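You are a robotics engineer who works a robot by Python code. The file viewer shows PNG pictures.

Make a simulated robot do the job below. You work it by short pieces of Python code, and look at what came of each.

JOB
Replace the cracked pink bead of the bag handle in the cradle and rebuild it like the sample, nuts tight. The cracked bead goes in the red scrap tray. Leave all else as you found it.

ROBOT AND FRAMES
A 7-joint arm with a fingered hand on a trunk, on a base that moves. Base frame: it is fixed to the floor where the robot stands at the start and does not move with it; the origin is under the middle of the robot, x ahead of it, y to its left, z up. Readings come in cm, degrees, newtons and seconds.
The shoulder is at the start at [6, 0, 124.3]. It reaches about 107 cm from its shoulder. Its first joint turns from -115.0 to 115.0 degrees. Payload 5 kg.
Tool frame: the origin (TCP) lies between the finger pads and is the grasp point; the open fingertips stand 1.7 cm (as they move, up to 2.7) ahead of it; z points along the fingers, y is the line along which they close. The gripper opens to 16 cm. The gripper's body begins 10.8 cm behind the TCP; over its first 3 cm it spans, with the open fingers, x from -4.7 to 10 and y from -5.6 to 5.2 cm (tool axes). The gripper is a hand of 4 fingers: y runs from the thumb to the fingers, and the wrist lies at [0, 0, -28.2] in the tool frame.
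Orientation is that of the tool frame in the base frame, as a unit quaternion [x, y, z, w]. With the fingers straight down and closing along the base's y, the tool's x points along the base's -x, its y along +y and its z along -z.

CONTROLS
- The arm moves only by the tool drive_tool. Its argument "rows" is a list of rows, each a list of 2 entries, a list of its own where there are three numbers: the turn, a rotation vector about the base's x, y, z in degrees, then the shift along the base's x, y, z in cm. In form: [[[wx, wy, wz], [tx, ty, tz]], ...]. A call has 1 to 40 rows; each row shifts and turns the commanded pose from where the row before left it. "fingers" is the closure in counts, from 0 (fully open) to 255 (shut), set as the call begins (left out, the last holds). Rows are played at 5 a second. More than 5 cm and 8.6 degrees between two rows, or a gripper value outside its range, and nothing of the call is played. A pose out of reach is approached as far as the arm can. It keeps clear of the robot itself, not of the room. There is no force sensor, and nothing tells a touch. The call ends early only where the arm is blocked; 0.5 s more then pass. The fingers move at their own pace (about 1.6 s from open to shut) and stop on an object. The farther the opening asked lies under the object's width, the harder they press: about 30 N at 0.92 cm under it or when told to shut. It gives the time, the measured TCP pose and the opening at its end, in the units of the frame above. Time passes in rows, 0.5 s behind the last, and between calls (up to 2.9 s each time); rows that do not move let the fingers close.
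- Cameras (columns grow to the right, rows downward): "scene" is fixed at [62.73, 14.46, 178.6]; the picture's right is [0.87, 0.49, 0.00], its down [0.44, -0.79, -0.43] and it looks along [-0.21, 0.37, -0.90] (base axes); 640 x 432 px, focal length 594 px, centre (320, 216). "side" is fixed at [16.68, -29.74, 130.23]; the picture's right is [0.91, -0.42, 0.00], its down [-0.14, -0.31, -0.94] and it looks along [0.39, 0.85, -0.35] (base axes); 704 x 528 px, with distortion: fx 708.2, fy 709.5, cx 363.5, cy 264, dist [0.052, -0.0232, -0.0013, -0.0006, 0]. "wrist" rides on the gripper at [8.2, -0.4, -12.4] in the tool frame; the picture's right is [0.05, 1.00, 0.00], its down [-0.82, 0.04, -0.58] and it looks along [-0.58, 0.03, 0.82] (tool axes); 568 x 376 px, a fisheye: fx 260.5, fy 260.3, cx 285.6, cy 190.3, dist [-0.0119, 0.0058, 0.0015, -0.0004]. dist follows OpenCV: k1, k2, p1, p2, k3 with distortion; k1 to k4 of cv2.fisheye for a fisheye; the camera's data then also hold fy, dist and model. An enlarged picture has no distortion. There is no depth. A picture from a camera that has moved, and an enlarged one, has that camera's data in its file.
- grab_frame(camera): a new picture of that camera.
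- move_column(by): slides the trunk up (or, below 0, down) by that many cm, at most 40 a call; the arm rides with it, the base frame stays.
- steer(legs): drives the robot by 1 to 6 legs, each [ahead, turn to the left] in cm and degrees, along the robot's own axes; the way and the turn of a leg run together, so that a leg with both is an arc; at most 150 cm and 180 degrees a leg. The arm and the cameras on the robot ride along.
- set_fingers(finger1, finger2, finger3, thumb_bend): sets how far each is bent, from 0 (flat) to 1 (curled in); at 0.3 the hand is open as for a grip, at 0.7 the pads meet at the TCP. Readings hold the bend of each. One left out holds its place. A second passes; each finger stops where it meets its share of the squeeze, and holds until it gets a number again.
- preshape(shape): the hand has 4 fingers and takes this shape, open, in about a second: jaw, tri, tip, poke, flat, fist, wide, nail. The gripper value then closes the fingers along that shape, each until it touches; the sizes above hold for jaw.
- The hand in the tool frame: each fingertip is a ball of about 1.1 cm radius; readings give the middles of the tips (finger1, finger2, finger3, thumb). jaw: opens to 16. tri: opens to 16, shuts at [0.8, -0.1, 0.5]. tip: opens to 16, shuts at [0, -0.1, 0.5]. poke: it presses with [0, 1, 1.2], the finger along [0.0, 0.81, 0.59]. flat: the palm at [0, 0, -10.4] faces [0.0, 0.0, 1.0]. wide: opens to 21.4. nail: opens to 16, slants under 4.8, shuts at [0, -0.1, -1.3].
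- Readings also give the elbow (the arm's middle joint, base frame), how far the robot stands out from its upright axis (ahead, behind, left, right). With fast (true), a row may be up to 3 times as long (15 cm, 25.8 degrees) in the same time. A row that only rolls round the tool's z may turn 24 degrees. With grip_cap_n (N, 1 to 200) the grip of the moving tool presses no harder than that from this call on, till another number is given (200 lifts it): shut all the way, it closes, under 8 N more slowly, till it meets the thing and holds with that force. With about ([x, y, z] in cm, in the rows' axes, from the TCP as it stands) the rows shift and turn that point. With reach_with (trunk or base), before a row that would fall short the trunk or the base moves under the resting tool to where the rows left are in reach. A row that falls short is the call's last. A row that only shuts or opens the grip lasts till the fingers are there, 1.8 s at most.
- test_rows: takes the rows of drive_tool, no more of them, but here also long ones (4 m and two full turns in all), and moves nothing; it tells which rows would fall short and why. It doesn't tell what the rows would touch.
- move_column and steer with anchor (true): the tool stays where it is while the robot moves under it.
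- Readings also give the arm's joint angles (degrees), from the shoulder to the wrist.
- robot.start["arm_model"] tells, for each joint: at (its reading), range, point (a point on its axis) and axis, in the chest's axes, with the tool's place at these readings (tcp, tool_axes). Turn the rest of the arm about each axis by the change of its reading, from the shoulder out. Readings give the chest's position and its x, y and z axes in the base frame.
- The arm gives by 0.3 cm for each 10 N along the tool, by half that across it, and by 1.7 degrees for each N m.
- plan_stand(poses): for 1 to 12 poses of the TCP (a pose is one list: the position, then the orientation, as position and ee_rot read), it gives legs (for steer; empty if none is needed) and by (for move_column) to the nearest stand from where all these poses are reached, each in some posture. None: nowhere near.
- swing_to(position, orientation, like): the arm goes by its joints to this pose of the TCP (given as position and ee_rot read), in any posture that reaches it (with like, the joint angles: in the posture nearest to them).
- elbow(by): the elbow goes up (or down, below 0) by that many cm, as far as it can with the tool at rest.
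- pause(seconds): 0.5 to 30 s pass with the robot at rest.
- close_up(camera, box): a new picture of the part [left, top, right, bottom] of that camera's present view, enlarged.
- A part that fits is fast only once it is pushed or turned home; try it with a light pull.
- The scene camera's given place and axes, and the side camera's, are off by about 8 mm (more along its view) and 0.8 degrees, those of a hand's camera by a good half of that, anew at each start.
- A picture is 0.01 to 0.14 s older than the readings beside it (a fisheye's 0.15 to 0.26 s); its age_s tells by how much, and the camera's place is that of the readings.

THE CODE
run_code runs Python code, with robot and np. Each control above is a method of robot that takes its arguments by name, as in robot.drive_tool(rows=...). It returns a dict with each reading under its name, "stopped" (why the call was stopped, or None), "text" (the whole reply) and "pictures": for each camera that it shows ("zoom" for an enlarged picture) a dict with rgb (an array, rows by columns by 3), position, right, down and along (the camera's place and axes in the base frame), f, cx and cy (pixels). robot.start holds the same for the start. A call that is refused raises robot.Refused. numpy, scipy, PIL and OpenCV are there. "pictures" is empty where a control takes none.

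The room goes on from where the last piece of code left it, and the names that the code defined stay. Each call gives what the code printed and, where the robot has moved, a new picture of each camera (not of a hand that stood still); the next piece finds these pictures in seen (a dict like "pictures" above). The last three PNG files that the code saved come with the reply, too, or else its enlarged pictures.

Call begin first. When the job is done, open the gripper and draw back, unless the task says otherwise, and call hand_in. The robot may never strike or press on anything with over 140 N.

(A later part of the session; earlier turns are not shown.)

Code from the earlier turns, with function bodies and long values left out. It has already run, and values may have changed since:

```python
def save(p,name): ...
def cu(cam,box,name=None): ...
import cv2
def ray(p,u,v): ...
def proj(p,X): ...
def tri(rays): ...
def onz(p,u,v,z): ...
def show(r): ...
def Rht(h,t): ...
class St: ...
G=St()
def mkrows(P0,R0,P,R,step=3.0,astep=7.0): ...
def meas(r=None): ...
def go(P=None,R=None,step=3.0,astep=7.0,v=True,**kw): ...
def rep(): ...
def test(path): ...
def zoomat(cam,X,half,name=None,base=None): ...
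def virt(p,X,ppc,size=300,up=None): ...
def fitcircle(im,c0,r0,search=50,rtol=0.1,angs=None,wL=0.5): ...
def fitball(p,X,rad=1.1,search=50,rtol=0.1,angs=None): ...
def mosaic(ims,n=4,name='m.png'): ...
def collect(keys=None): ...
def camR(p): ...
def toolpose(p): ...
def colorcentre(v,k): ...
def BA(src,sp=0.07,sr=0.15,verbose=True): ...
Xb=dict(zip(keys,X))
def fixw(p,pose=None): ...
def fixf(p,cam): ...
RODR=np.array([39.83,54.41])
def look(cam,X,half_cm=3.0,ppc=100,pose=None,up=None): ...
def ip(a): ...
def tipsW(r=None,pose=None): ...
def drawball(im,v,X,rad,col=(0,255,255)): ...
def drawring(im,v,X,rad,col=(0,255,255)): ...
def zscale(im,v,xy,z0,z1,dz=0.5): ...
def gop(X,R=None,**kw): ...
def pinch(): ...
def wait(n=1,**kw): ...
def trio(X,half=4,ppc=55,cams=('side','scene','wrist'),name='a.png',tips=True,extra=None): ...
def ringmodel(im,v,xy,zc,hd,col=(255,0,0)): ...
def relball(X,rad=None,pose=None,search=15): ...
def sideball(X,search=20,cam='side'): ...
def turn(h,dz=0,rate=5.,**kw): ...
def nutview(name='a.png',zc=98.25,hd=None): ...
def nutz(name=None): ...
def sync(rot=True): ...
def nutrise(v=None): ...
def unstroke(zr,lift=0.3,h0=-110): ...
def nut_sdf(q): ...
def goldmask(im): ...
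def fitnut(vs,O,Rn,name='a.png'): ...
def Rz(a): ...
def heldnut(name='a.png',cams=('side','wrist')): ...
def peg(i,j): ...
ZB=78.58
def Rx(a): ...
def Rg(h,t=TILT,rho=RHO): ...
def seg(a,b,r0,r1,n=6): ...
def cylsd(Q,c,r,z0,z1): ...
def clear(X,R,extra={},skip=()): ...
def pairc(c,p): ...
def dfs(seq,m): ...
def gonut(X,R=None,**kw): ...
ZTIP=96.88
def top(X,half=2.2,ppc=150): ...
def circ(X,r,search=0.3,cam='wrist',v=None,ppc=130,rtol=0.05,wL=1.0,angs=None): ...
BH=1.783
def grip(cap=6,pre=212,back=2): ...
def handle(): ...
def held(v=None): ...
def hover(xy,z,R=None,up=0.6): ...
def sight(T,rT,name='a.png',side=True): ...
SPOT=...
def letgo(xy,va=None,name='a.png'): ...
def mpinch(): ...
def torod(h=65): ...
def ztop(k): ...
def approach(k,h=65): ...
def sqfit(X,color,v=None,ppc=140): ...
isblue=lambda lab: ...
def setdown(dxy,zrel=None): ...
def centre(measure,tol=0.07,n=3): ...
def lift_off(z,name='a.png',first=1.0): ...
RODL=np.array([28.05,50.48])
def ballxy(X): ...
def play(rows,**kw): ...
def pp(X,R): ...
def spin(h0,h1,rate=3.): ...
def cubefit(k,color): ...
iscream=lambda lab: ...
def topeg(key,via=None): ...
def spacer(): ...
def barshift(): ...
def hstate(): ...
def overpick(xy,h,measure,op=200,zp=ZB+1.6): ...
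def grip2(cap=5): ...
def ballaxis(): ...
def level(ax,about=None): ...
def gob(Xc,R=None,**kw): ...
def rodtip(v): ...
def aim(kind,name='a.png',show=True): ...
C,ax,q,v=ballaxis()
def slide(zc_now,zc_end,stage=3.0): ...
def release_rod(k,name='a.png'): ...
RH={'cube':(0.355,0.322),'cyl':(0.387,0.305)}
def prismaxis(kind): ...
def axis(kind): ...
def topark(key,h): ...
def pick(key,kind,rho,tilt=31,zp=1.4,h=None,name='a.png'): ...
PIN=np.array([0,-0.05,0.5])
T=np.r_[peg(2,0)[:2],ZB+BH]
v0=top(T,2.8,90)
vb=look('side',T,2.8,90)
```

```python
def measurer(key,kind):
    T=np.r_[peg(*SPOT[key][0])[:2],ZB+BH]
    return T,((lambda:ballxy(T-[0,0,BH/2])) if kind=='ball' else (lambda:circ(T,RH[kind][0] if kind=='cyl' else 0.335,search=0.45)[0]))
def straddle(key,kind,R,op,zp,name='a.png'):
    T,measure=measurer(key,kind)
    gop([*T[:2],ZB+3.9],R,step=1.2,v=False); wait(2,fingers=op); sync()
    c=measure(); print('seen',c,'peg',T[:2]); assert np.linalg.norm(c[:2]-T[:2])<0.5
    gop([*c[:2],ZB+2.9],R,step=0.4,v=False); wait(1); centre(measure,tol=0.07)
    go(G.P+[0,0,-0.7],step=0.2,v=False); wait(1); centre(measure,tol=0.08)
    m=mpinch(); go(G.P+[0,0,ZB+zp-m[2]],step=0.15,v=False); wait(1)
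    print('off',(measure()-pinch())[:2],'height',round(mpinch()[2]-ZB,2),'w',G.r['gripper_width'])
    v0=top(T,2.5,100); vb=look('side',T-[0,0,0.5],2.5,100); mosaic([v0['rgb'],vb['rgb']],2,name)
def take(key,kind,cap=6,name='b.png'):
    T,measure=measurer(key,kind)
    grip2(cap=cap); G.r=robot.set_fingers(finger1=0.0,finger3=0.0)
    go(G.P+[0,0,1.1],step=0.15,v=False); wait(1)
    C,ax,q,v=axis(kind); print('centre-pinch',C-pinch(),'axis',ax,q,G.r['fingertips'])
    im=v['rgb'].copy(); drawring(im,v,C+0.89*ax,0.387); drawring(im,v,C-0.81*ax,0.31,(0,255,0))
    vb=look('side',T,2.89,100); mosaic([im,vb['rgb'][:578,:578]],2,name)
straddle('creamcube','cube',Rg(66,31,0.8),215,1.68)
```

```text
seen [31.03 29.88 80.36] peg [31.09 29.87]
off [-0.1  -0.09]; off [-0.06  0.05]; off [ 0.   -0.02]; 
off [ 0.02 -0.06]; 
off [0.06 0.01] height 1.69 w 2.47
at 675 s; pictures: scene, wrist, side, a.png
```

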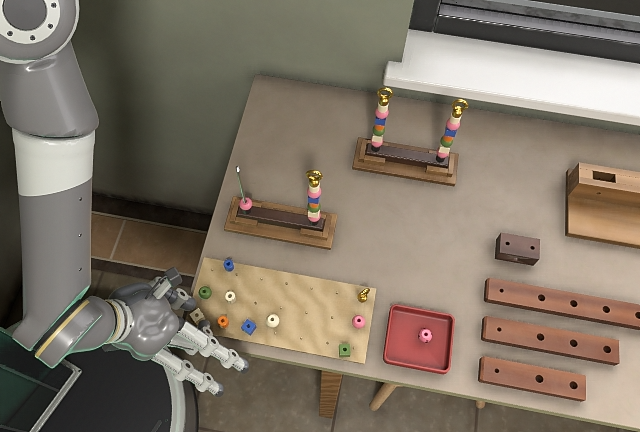

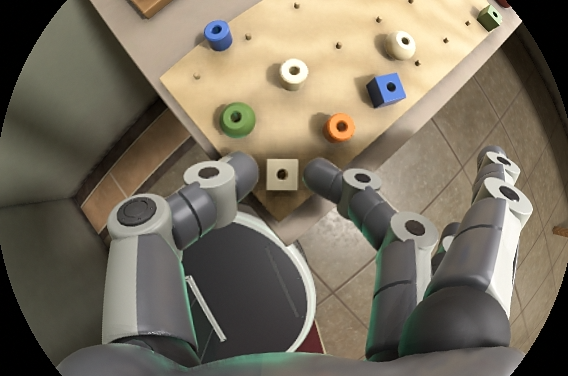

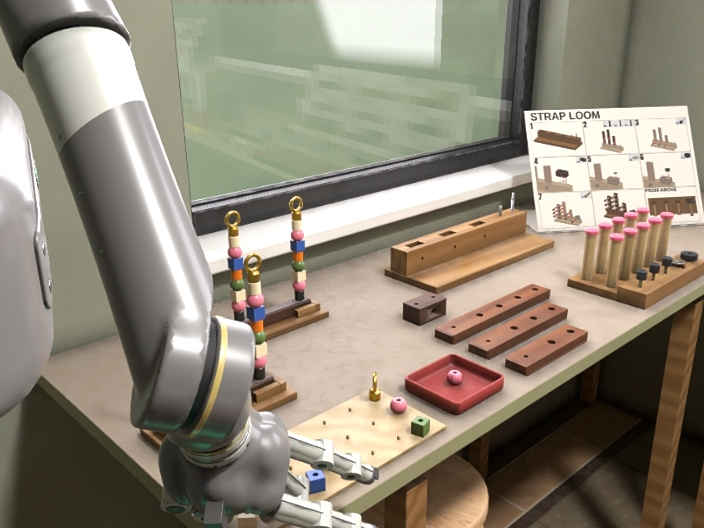

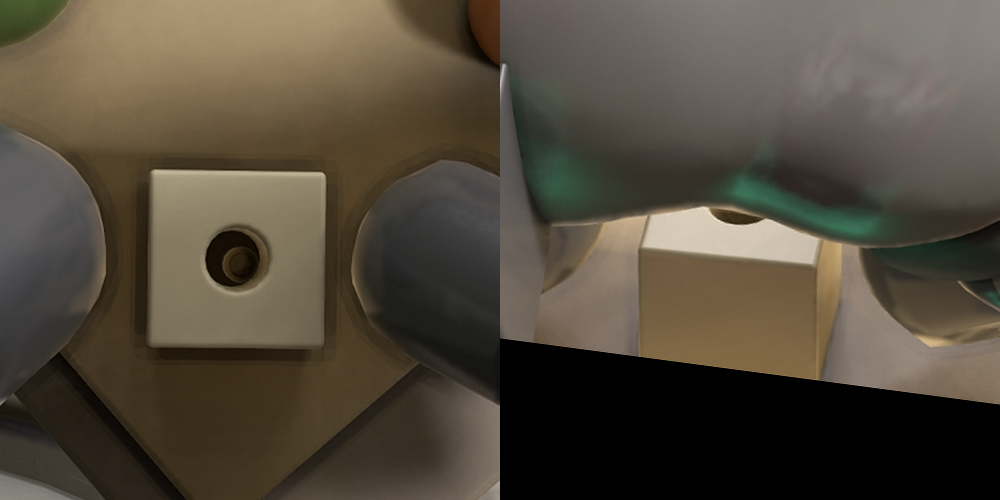

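```python
def bdir():
    y=G.R[:,1].copy(); y[2]=0; return y/np.linalg.norm(y)
go(G.P+0.08*bdir(),v=False); wait(1)
T,measure=measurer('creamcube','cube'); d=measure()-pinch(); print('b off',d@bdir(),'height',mpinch()[2]-ZB)
take('creamcube','cube')
```

```text
b off -0.03514243410481928 height 1.6970463152834014
grip w 1.54 tips [[2.97, 9.8, 0.26], [0.03, 1.81, 0.58], [-2.97, 9.87, 0.31], [-0.04, -1.94, 0.4]] [0.24, 0.66, 0.23, 0.67]
centre-pinch [ 0.13 -0.03 -0.71] axis [-0.03  0.02  1.  ] (np.float64(0.6), 25.4) [[2.99, 11.03, -0.44], [0.03, 1.81, 0.58], [-3.08, 10.96, -0.25], [-0.04, -1.94, 0.4]]
at 681 s; pictures: scene, wrist, side, b.png
```

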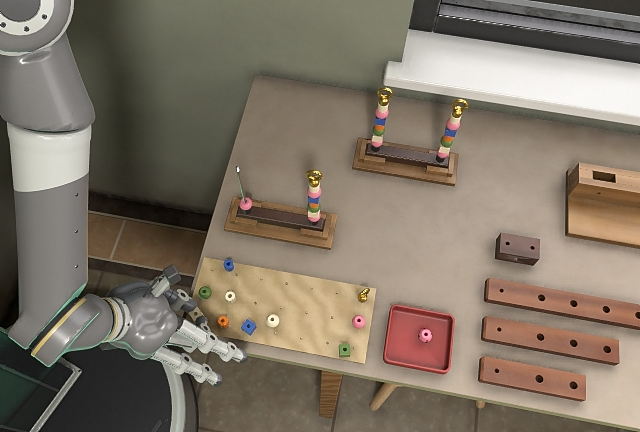

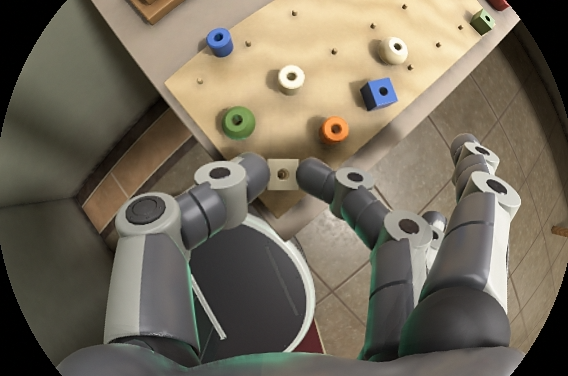

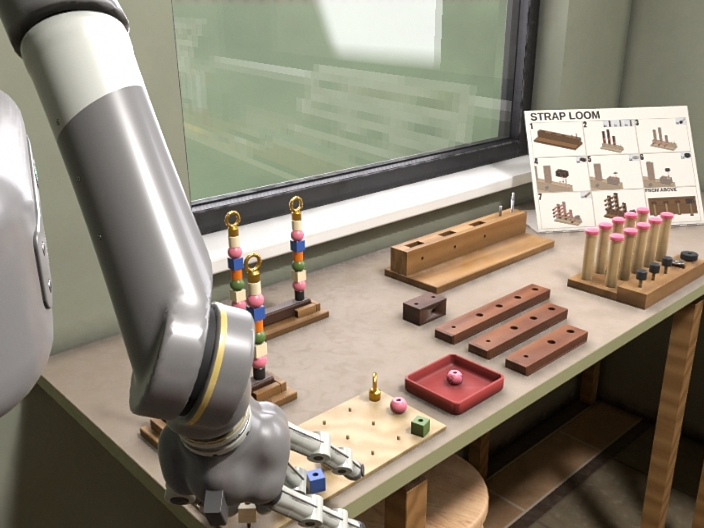

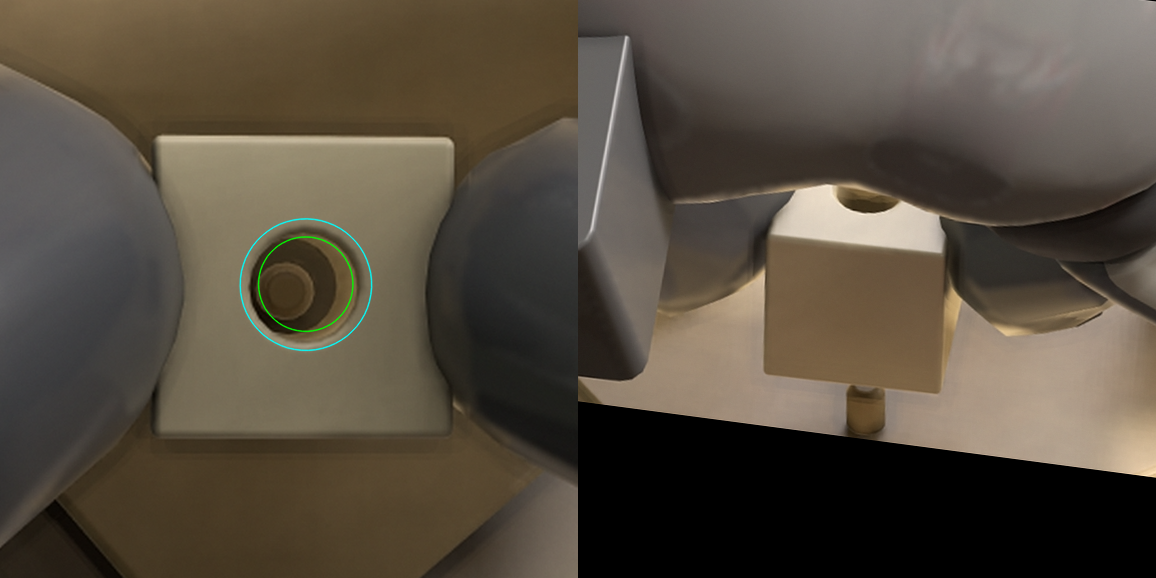

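```python
import inspect
def prismaxis(kind):
    X=pinch()+[0,0,BH-1.68]; v=top(X,1.7,170); r1,r2=RH[kind]
    ct,rt,qt,im,_=circ(X,r1 if kind=='cyl' else 0.335,search=0.45,v=v,ppc=170,rtol=0.04)
    lab=cv2.GaussianBlur(cv2.cvtColor(v['rgb'],cv2.COLOR_RGB2LAB).astype(np.float32),(0,0),1.2)
    gx=cv2.Sobel(lab,cv2.CV_32F,1,0)/8; gy=cv2.Sobel(lab,cv2.CV_32F,0,1)/8
    D=np.linalg.norm(ct-v['position']); pt=proj(v,ct); Rt=v['f']*0.305/D; Rb=v['f']*r2/(D+BH-0.08)
    p0=proj(v,ct-[0,0,BH-0.08]); th=np.radians(np.arange(0,360,3.)); best=(-1,)
    for dx in np.arange(-45,45.1,1):
        for dy in np.arange(-30,30.1,1):
            px=p0[0]+dx+Rb*np.cos(th); py=p0[1]+dy+Rb*np.sin(th); ok=np.hypot(px-pt[0],py-pt[1])<Rt-7
            if ok.sum()<25: continue
            i,j=np.round(py[ok]).astype(int),np.round(px[ok]).astype(int)
            s=np.minimum(np.linalg.norm(gx[i,j]*np.cos(th[ok])[:,None]+gy[i,j]*np.sin(th[ok])[:,None],axis=1),3).sum()/np.sqrt(ok.sum())
            if s>best[0]: best=(s,p0[0]+dx,p0[1]+dy)
    cb=onz(v,best[1],best[2],ct[2]-BH+0.08); ax=(ct-cb)/np.linalg.norm(ct-cb)
    return ct-0.89*ax,ax,(round(qt,2),round(float(best[0]),1)),v
def heading(R=None):
    R=G.R if R is None else R; return np.degrees(np.arctan2(R[1,1],R[0,1]))+90
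def carry(kind,h=64,lev=True):
    go(G.P+[0,0,3.5],step=0.6,v=False); wait(1)
    C,ax,q,v=axis(kind); print('axis',ax,q); G.bc=G.R.T@(C-G.P)
    R=G.R
    if lev and np.degrees(np.arccos(ax[2]))>1.2:
        assert ax[2]>0.985; R=level(ax)@R
    R=Rz(h-heading(R))@R
    if pinch()[0]<34: go(np.r_[35,36,89],R,step=1.5,astep=3,v=False); go(np.r_[35,38,103],step=1.8,v=False)
    else: go(np.r_[G.P[:2],103],R,step=1.8,astep=3,v=False)
    gob([*RODL,102],R,step=1.8,astep=4,v=False)
    if G.r['elbow'][2]<161: G.r=robot.elbow(by=6)
    sync()
    gob([*RODL,ZTIP+0.89+1.1],step=0.6,v=False); gob([*RODL,ZTIP+0.89+0.45],step=0.2); wait(1)
    return aim(kind)
RODL=np.array([28.1,50.48])
d,qq,bot=carry('cube')
```

```text
axis [ 0.03 -0.02  1.  ] (np.float64(0.7), 17.5)
level by 1.8 deg
t 691.1 P [27.68 50.19 99.33] err [-0.25 -0.08 -0.11] rerr [ 0.12 -0.16  0.21] w 11.68 tips [0.03, 1.81, 0.58] [-0.04, -1.94, 0.4] q [-94.2, 48.0, -26.8, 126.3, 149.8, 26.7, -56.7]
bottom [28.1  50.49 97.33] axis [0.01 0.   1.  ] (np.float64(0.69), 19.9) tip [28.3  50.38] 0.145 0.8 miss [ 0.2  -0.12]
at 691 s; pictures: scene, wrist, side, a.png
```

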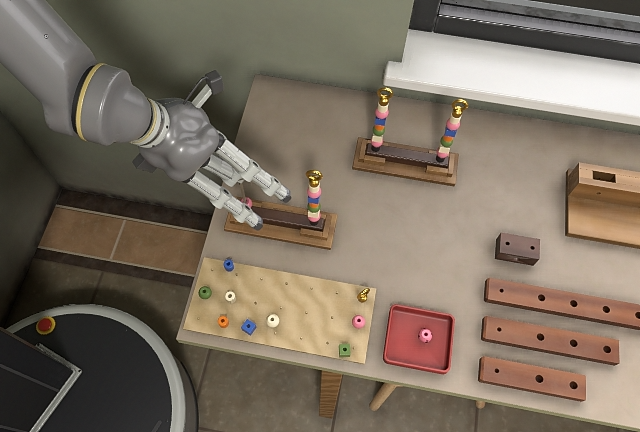

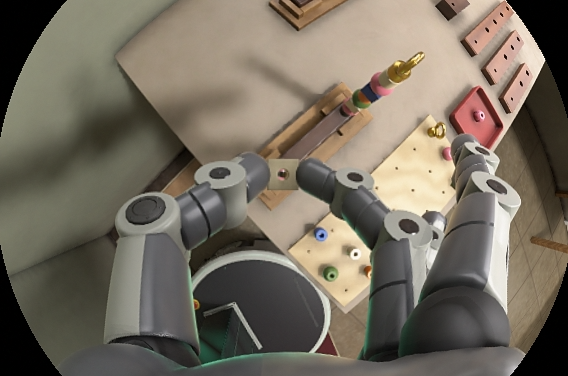

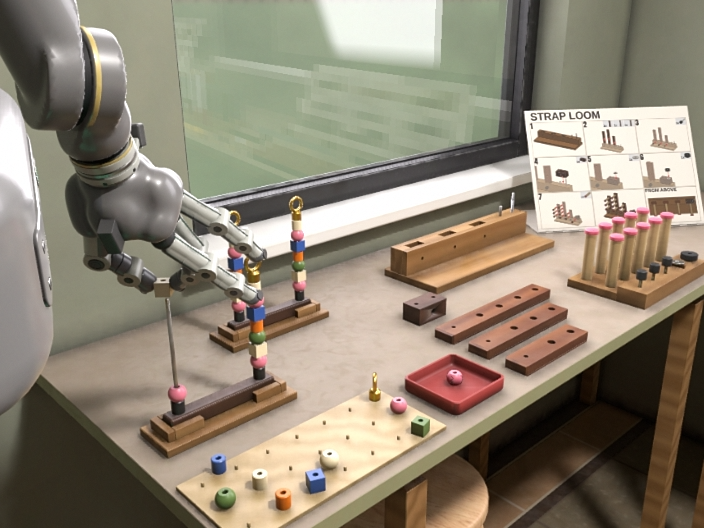

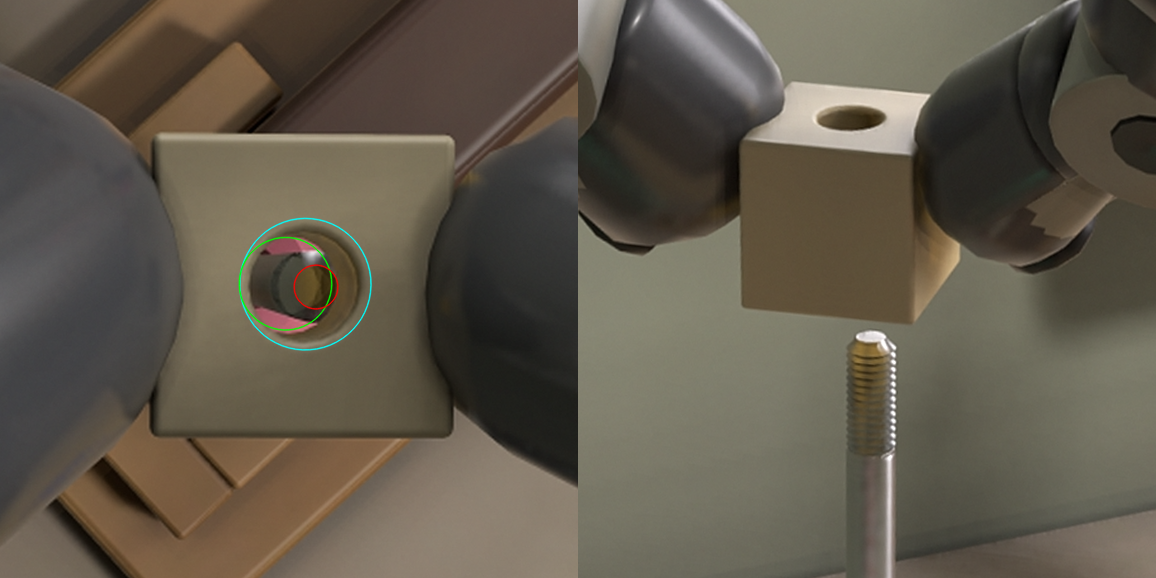

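```python
def align(kind,d):
    for i in range(5):
        if np.linalg.norm(d)<0.055: return d
        assert np.linalg.norm(d)<0.45
        go(G.P+np.r_[d*(0.8 if i==0 else 0.7),0],v=False); wait(1)
        d,qq,bot=aim(kind,show=False); assert qq>0.4
    return d
def enter(kind,name='a.png'):
    z0=meas()[0][2]
    go(G.P+[0,0,-0.3],step=0.15,v=False); wait(1)
    d,qq,bot=aim(kind,show=False)
    if qq>0.4 and np.linalg.norm(d)>0.07: d=align(kind,d)
    go(G.P+[0,0,-0.75],step=0.12,v=False); wait(1); rep()
    C,ax,q,v=axis(kind); print('centre',C,C-pinch(),ax,q,hstate())
    v2=look('side',[*RODL,ZTIP],2.89,100); mosaic([v['rgb'],v2['rgb'][:578,:578]],2,name); return C
d=align('cube',d); assert np.linalg.norm(d)<0.08
C=enter('cube')
```

```text
bottom [28.2  50.51 97.33] axis [ 0.05 -0.06  1.  ] (np.float64(0.66), 19.2) tip [28.24 50.41] 0.149 0.84 miss [ 0.05 -0.1 ]
bottom [28.23 50.46 97.33] axis [ 0.05 -0.07  1.  ] (np.float64(0.66), 19.1) tip [28.27 50.34] 0.149 0.8 miss [ 0.03 -0.11]
bottom [28.32 50.24 97.33] axis [0.01 0.01 1.  ] (np.float64(0.61), 18.2) tip [28.24 50.29] 0.144 0.39 miss [-0.08  0.04]
Traceback (most recent call last):
  File "code86", line 17, in <module>
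    d=align('cube',d); assert np.linalg.norm(d)<0.08
  File "code86", line 7, in align
    d,qq,bot=aim(kind,show=False); assert qq>0.4
                                          ^^^^^^
AssertionError
at 694 s; pictures: scene, wrist, side, 1198_zoom.png, 1201_zoom.png, 1204_zoom.png
```

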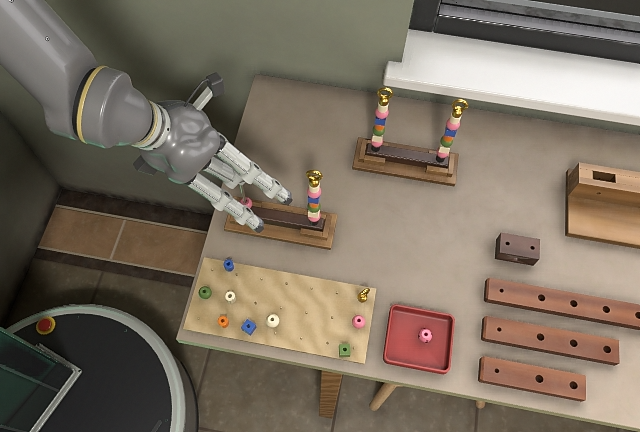

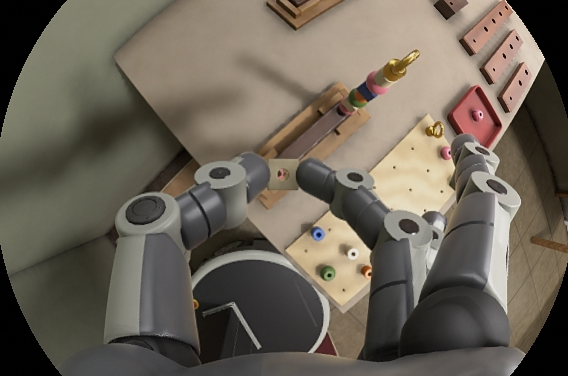

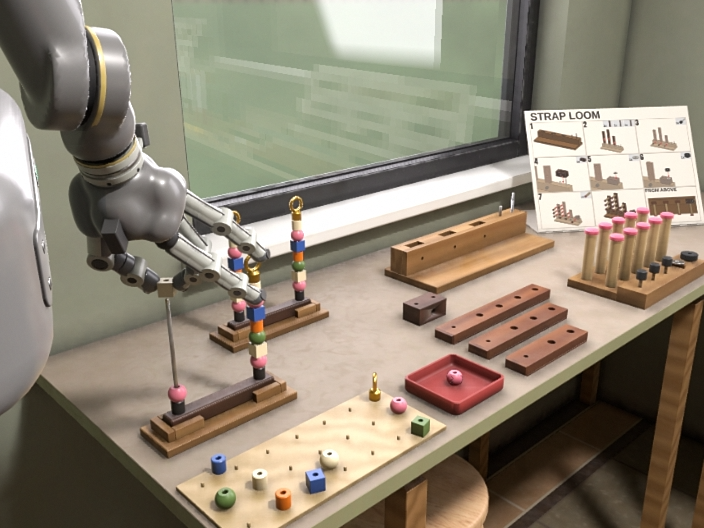

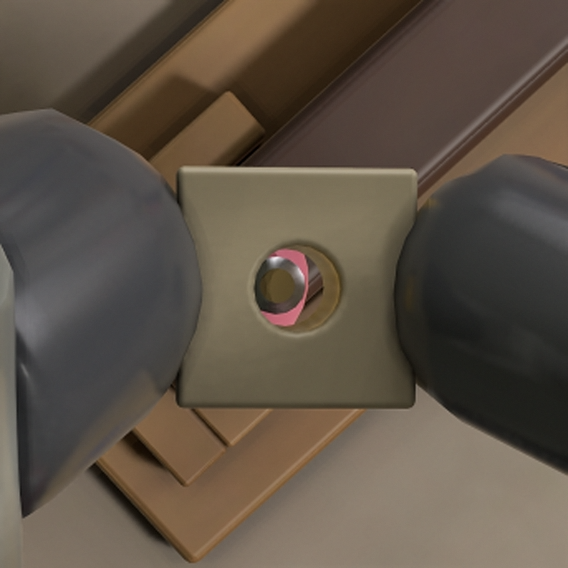

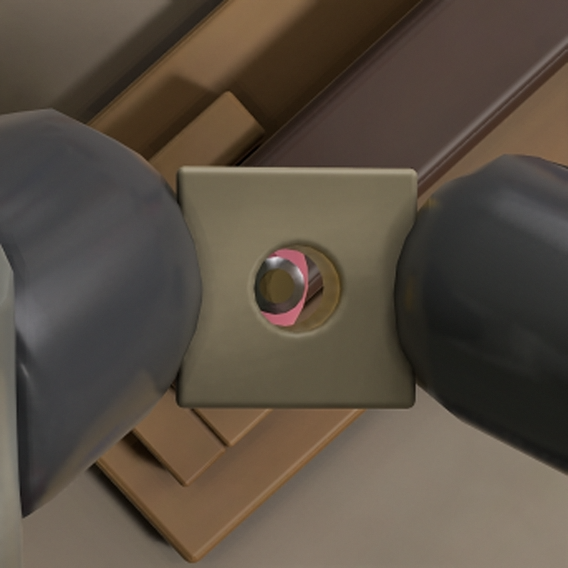

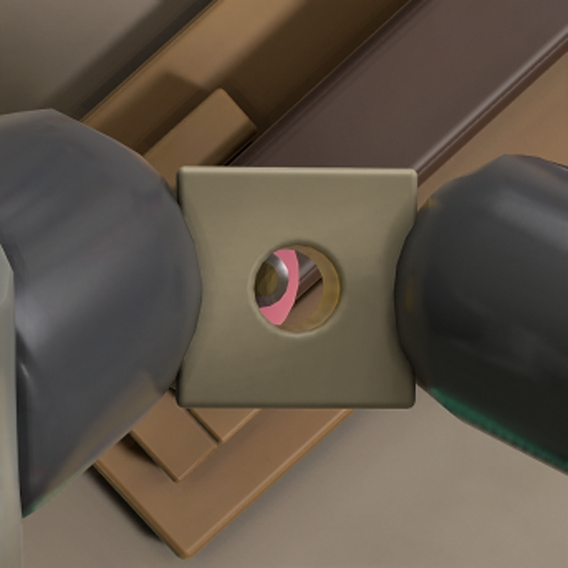

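```python
G.ba=G.R.T@np.array([0.01,0.0,1.0]); G.ba/=np.linalg.norm(G.ba)
def fixedaxis(kind):
    if kind=='ball': return ballaxis()
    X=pinch()+[0,0,BH-1.68]; v=top(X,1.7,170)
    ct,rt,qt,im,_=circ(X,0.387 if kind=='cyl' else 0.335,search=0.45,v=v,ppc=170,rtol=0.04)
    ax=G.R@G.ba; return ct-0.89*ax,ax,(round(qt,2),),v
def aim(kind,name='a.png',show=True):
    C,ax,q,v=fixedaxis(kind)
    bot=C-0.89*ax; c,rr,qq,_,_=circ([*bot[:2],ZTIP],0.148,search=0.28,v=v,ppc=170,rtol=0.05)
    im=v['rgb'].copy(); drawring(im,v,C+0.89*ax,0.387); drawring(im,v,bot,0.305,(0,255,0)); drawring(im,v,c,0.148,(255,0,0))
    print('bottom',bot,'axis',ax,q,'tip',c[:2],round(rr,3),round(qq,2),'miss',(c-bot)[:2])
    if show:
        v2=look('side',[*RODL,ZTIP+0.5],2.89,100); mosaic([im,v2['rgb'][:578,:578]],2,name)
    return (c-bot)[:2],qq,bot
def align(kind,d):
    for i in range(5):
        if np.linalg.norm(d)<0.06: return d
        assert np.linalg.norm(d)<0.45
        go(G.P+np.r_[d*(0.8 if i==0 else 0.7),0],v=False); wait(1)
        d,qq,bot=aim(kind,show=False); assert qq>0.35
    return d
def enter(kind,name='a.png'):
    go(G.P+[0,0,-0.2],step=0.1,v=False); wait(1)
    d,qq,bot=aim(kind,'b.png')
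    if qq>0.35 and np.linalg.norm(d)>0.07: d=align(kind,d)
    assert np.linalg.norm(d)<0.09
    go(G.P+[0,0,-0.8],step=0.1,v=False); wait(1); rep()
    C,ax,q,v=fixedaxis(kind); print('centre',C,C-pinch(),ax,q,hstate())
    v2=look('side',[*RODL,ZTIP],2.89,100); mosaic([v['rgb'],v2['rgb'][:578,:578]],2,name); return C
d,qq,bot=aim('cube',show=False)
d=align('cube',d); assert np.linalg.norm(d)<0.08
C=enter('cube')
```

```text
bottom [28.32 50.26 97.33] axis [ 0.01 -0.    1.  ] (np.float64(0.61),) tip [28.25 50.3 ] 0.149 0.44 miss [-0.07  0.04]
bottom [28.25 50.27 97.33] axis [ 0.01 -0.    1.  ] (np.float64(0.69),) tip [28.18 50.29] 0.149 0.76 miss [-0.06  0.02]
bottom [28.22 50.3  97.33] axis [ 0.01 -0.    1.  ] (np.float64(0.61),) tip [28.14 50.32] 0.146 0.81 miss [-0.08  0.01]
bottom [28.16 50.31 97.33] axis [ 0.01 -0.    1.  ] (np.float64(0.61),) tip [28.19 50.34] 0.147 0.84 miss [0.03 0.02]
bottom [28.16 50.31 97.13] axis [ 0.01 -0.    1.  ] (np.float64(0.64),) tip [28.2  50.33] 0.147 0.77 miss [0.04 0.02]
t 699.1 P [27.82 50.14 98.29] err [-0.17  0.06 -0.15] rerr [ 0.12 -0.16  0.21] w 11.68 tips [0.03, 1.81, 0.58] [-0.04, -1.94, 0.4] q [-94.2, 49.8, -27.0, 126.0, 149.8, 28.3, -57.0]
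centre [28.17 50.31 97.22] [ 0.09 -0.01 -0.79] [ 0.01 -0.    1.  ] (np.float64(0.62),) (array([-0.02, -0.01,  0.6 ]), array([ 0.04, -0.03,  0.98]))
at 699 s; pictures: scene, wrist, side, b.png, a.png
```

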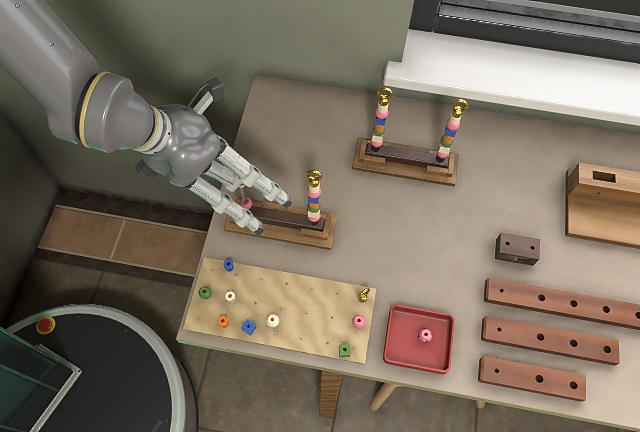

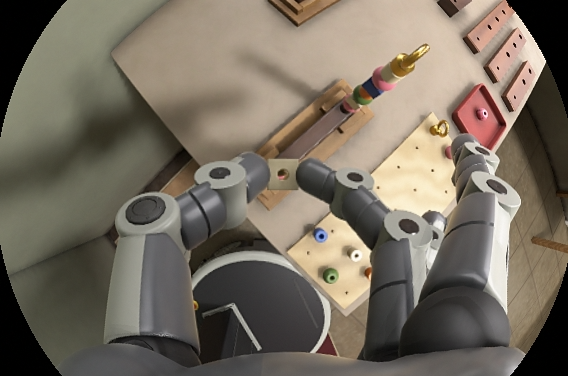

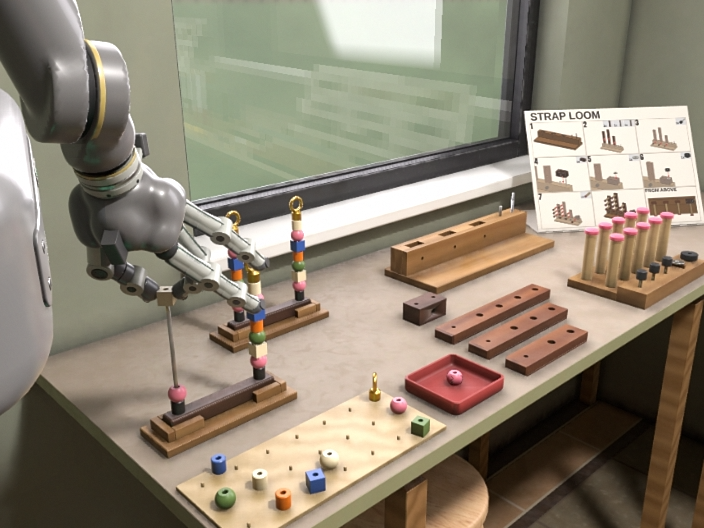

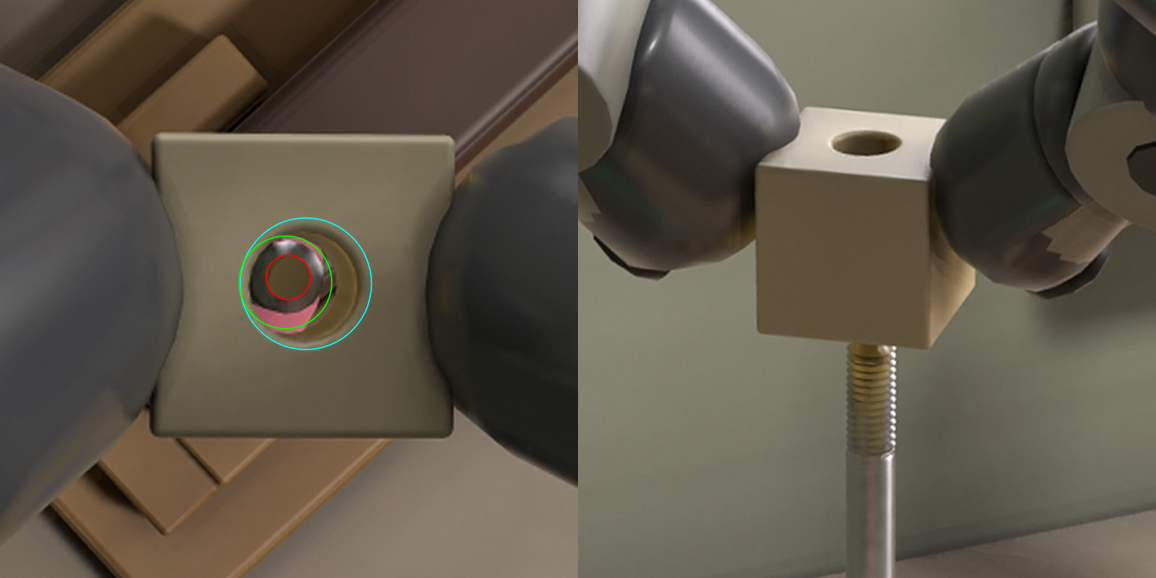

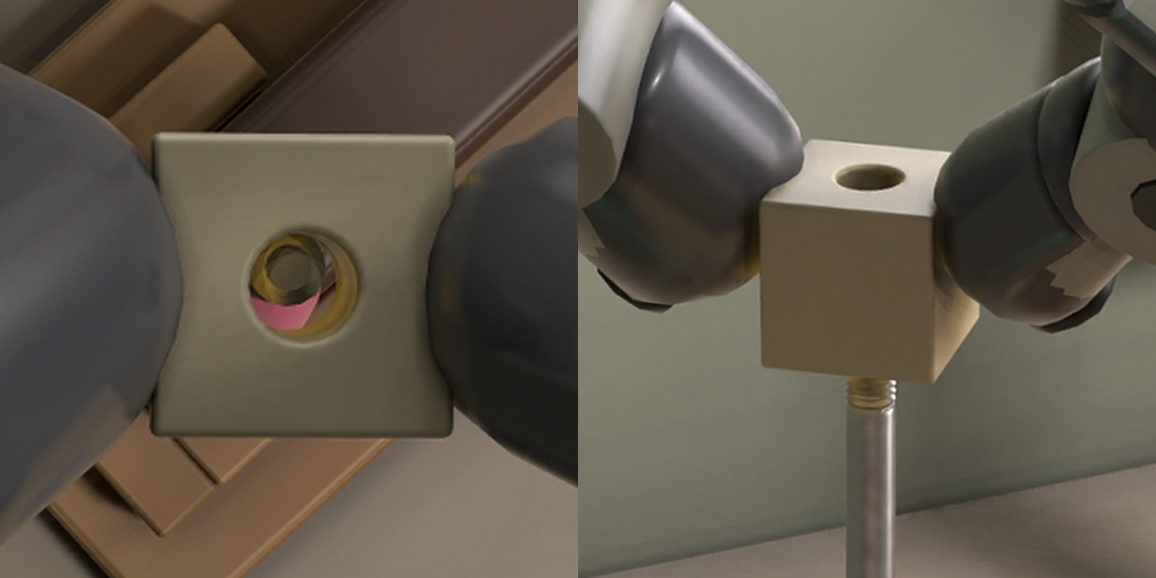

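```python
go(G.P+[0.03,0.06,-0.1],v=False)
ok=slide(C[2]-0.1,ztop(5)-BH/2+0.3)
X=pinch(); Rn=Rz(108.6-heading())@G.R
test([(X-Rn@PIN,Rn)])
G.r=robot.set_fingers(finger1=0.47,finger3=0.47)
for i in range(3):
    print(G.r['fingertips'],G.r['bend'])
    if min(G.r['bend'][0],G.r['bend'][2])>0.43: break
    G.r=robot.set_fingers(finger1=0.47,finger3=0.47)
vs=trio([*RODL,87],cams=('side','wrist'),half=6,ppc=45,tips=False)
```

```text
z 95.6 bar [ 0.04 -0.03  0.99] far [-0.02 -0.01  0.59] err [-0.11  0.05 -0.13]
z 94.1 bar [ 0.04 -0.03  0.99] far [-0.02 -0.01  0.6 ] err [-0.34  0.1   0.03]
z 91.1 bar [ 0.04 -0.04  0.97] far [-0.02 -0.03  0.59] err [-0.21 -0.04  0.07]
z 88.1 bar [ 0.04 -0.03  0.95] far [-0.04 -0.05  0.32] err [-0.08  0.11 -0.05]
z 86.2 bar [ 0.04 -0.03  0.97] far [-0.02 -0.01  0.64] err [-0.15  0.08 -0.03]
every row is in reach
fingertips at the last pose, as now bent (base frame): [[37.6, 55.9, 89.8], [29.7, 51.1, 87.0], [39.3, 51.1, 86.6], [26.2, 49.8, 87.0]]
[[2.97, 9.8, 0.29], [0.03, 1.81, 0.58], [-3.04, 10.5, 0.13], [-0.04, -1.94, 0.4]] [0.25, 0.66, 0.17, 0.67]
[[2.98, 8.85, 0.68], [0.03, 1.81, 0.58], [-2.97, 10.5, -0.04], [-0.04, -1.94, 0.4]] [0.31, 0.66, 0.17, 0.67]
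[[2.91, 8.33, 0.77], [0.03, 1.81, 0.58], [-2.97, 10.5, -0.04], [-0.04, -1.94, 0.4]] [0.34, 0.66, 0.17, 0.67]
at 713 s; pictures: scene, wrist, side, a.png
```

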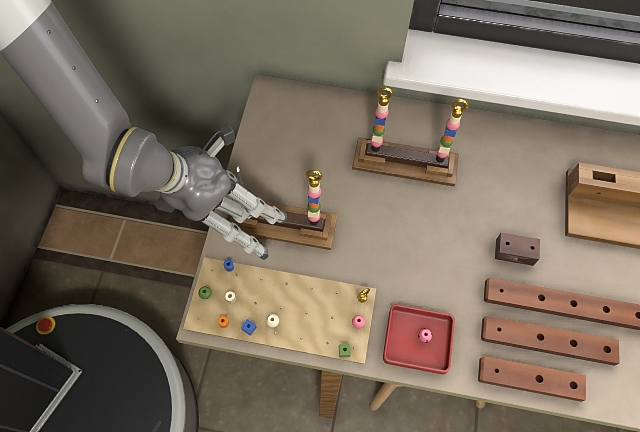

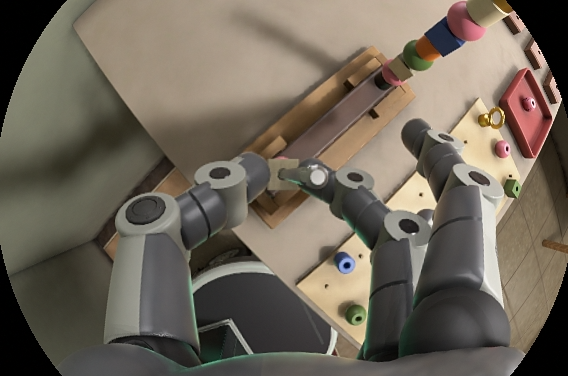

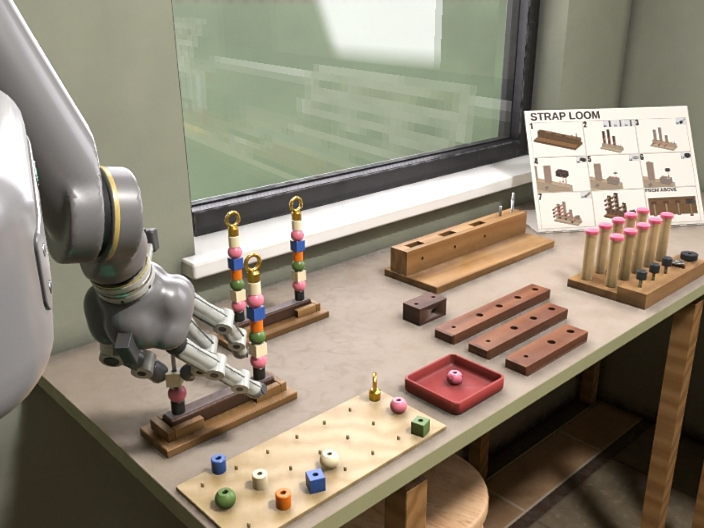

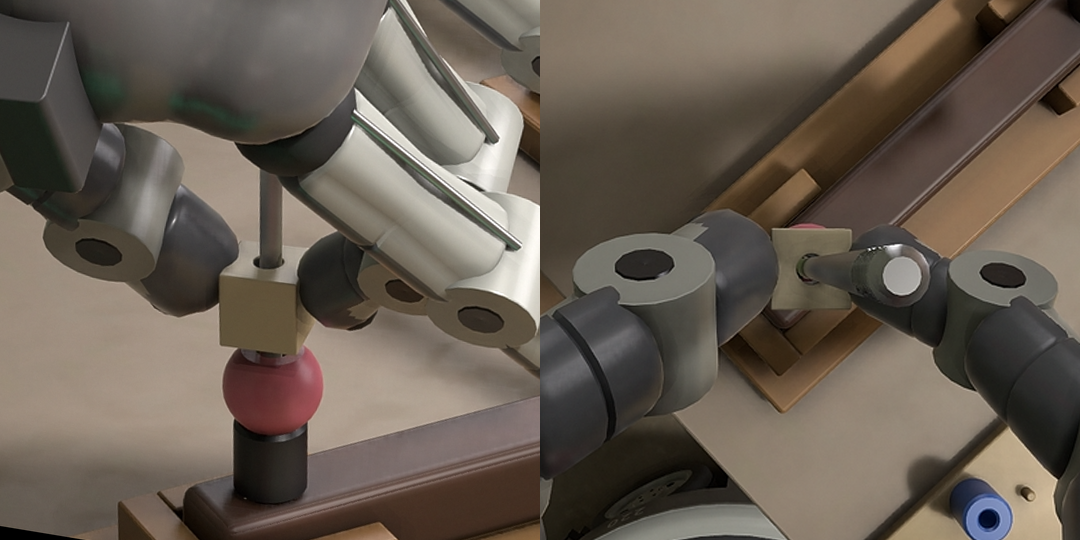

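```python
for i in range(5):
    G.r=robot.set_fingers(finger1=0.52); print(G.r['fingertips'],G.r['bend'])
    if G.r['bend'][0]>0.44: break
assert G.r['bend'][0]>0.42
h0=heading(); spin(h0,90,3); print(hstate())
vs=trio([*(RODL*0.4+RODR*0.6),88],cams=('scene','wrist'),half=8,ppc=36,tips=False)
```

```text
[[3.03, 6.86, 1.03], [0.03, 1.81, 0.58], [-2.97, 10.5, -0.04], [-0.04, -1.94, 0.4]] [0.4, 0.66, 0.17, 0.67]
[[3.01, 6.21, 0.96], [0.03, 1.81, 0.58], [-2.97, 10.5, -0.04], [-0.04, -1.94, 0.4]] [0.44, 0.66, 0.17, 0.67]
[[3.0, 5.98, 1.03], [0.03, 1.81, 0.58], [-2.97, 10.5, -0.04], [-0.04, -1.94, 0.4]] [0.45, 0.66, 0.17, 0.67]
(array([-0.49, -0.47,  0.22]), array([ 0.03, -0.01,  0.99]))
at 718 s; pictures: scene, wrist, side, a.png
```

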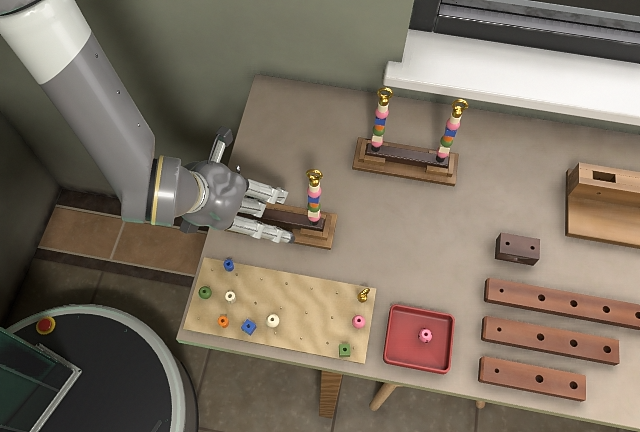

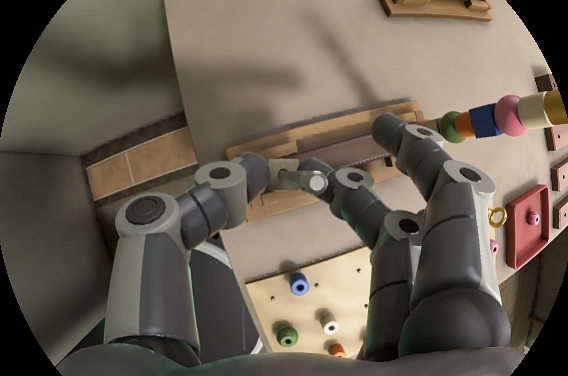

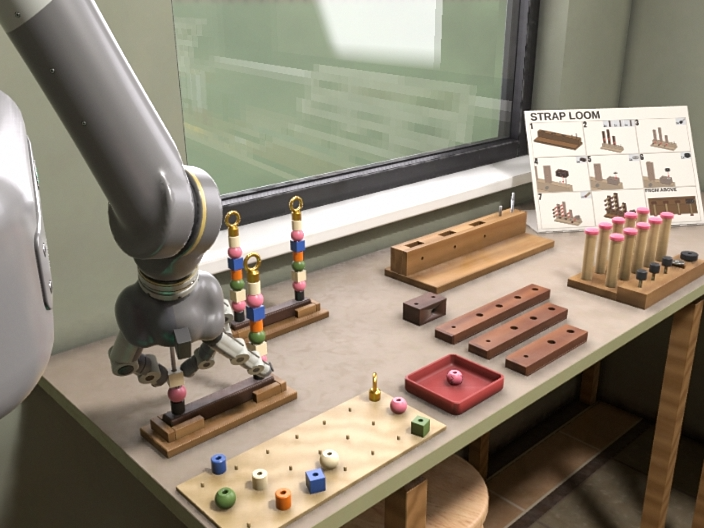

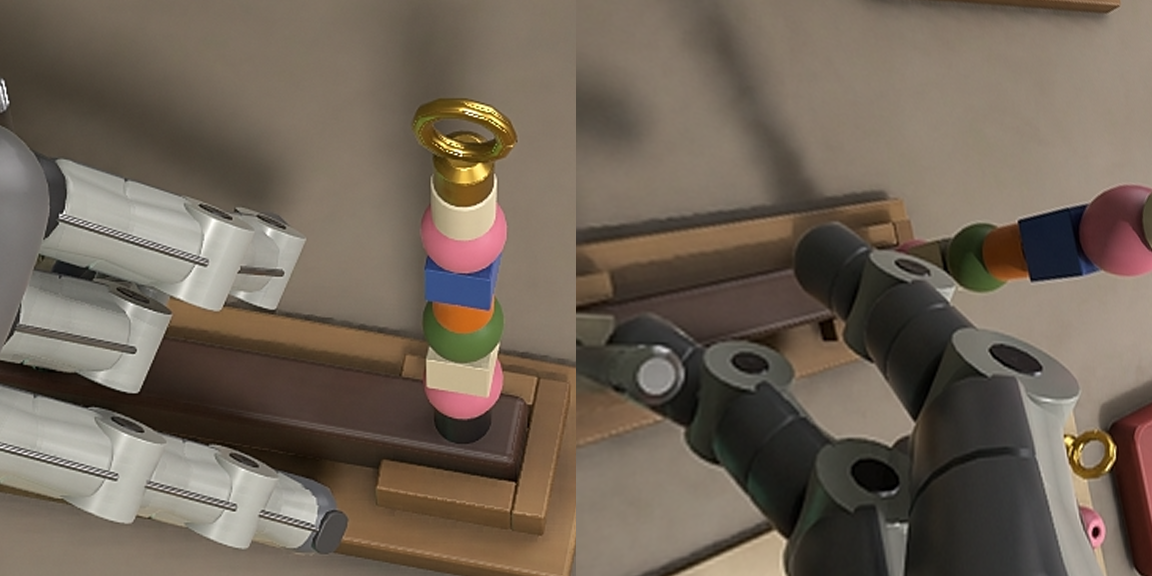

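```python
def open_pinch():
    for i in range(5):
        G.r=robot.set_fingers(finger2=0.59,thumb_bend=0.59); t=G.r['fingertips']; print(t,G.r['bend'])
        if t[1][1]>2.7 and t[3][1]<-2.9: return
    raise RuntimeError('not open')
spin(90,107.5,3); go(G.P+[0,0,-0.12],v=False); print(barshift())
open_pinch()
spin(107.5,65,4)
release_rod(5)
print(G.r['shape'],G.r['fingertips'])
```

```text
[ 0.03 -0.01  0.97]
[[2.97, 5.9, 1.01], [0.06, 2.7, 0.55], [-2.97, 10.5, -0.04], [-0.02, -2.91, 0.37]] [0.45, 0.62, 0.17, 0.61]
[[2.97, 5.9, 1.01], [0.01, 3.26, 0.66], [-2.97, 10.5, -0.04], [0.03, -3.32, 0.47]] [0.45, 0.59, 0.17, 0.59]
(array([-0.02, -0.01,  0.59]), array([0.03, 0.  , 0.98]))
tip [[2.98, 12.4, -1.51], [0.03, 2.92, 0.63], [-2.91, 12.45, -1.52], [0.03, -3.15, 0.41]]
at 729 s; pictures: scene, wrist, side, a.png
```

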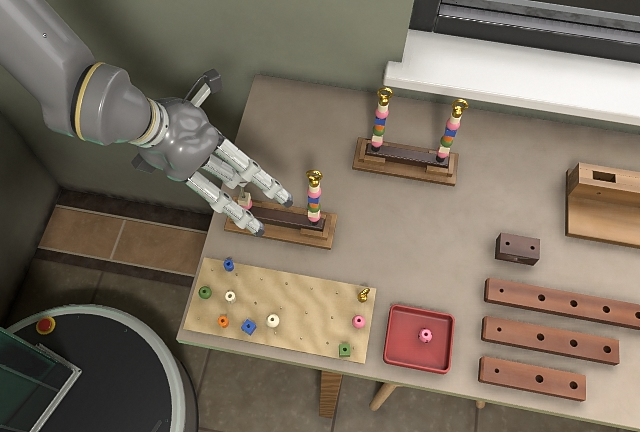

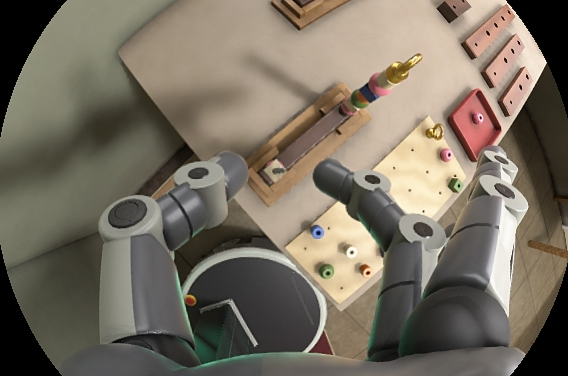

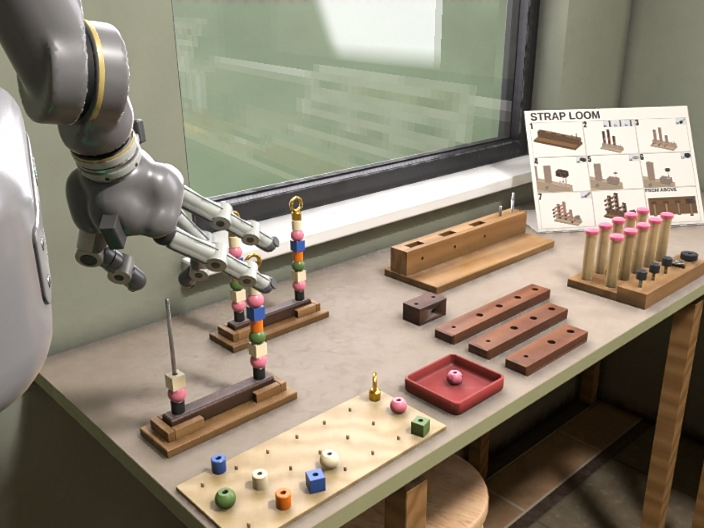

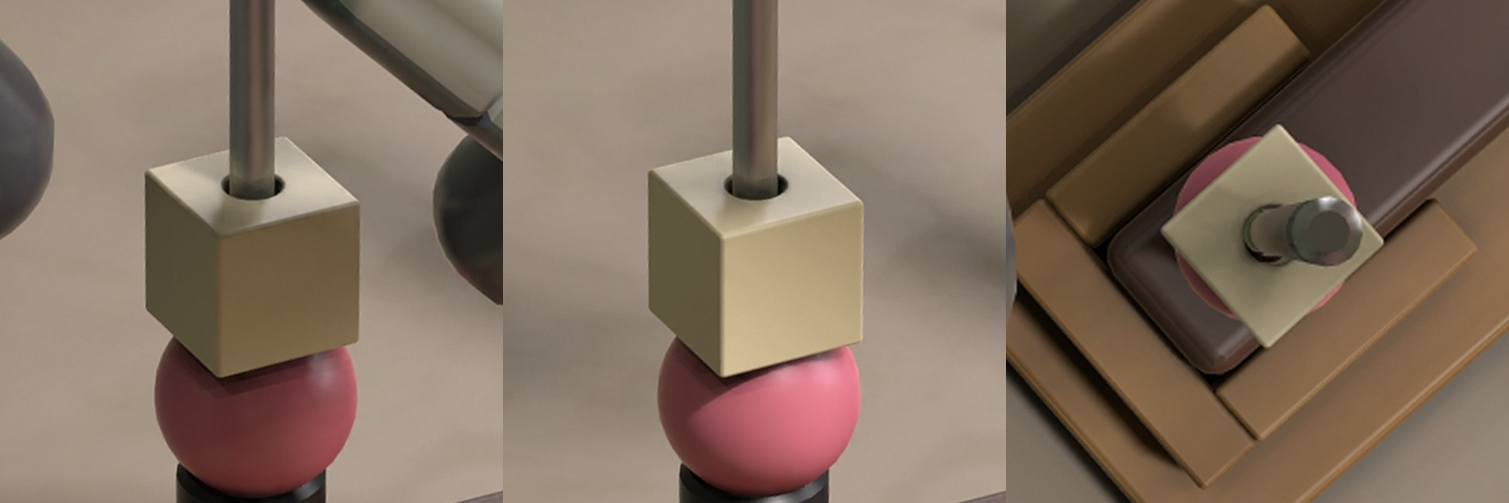

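```python
pk=topark('green',58)
gop([*pk,86],Rg(58,33,-1.0),step=2,v=False)
straddle('green','ball',Rg(58,33,-1.0),210,1.48)
T,measure=measurer('green','ball'); f=relball(T-[0,0,0.89]); print('ball below pinch',f['X']-pinch(),f['q'],meas()[0]-G.P)
```

```text
seen [29.67 34.03 79.47] peg [29.65 34.12]
off [-0.13 -0.04]; off [0.05 0.04]; 
off [ 0.03 -0.03]; 
off [0.04 0.01] height 1.54 w 2.74
ball below pinch [ 0.04  0.01 -0.67] 0.9555555555555556 [ 0.12 -0.02  0.01]
at 742 s; pictures: scene, wrist, side, a.png
```

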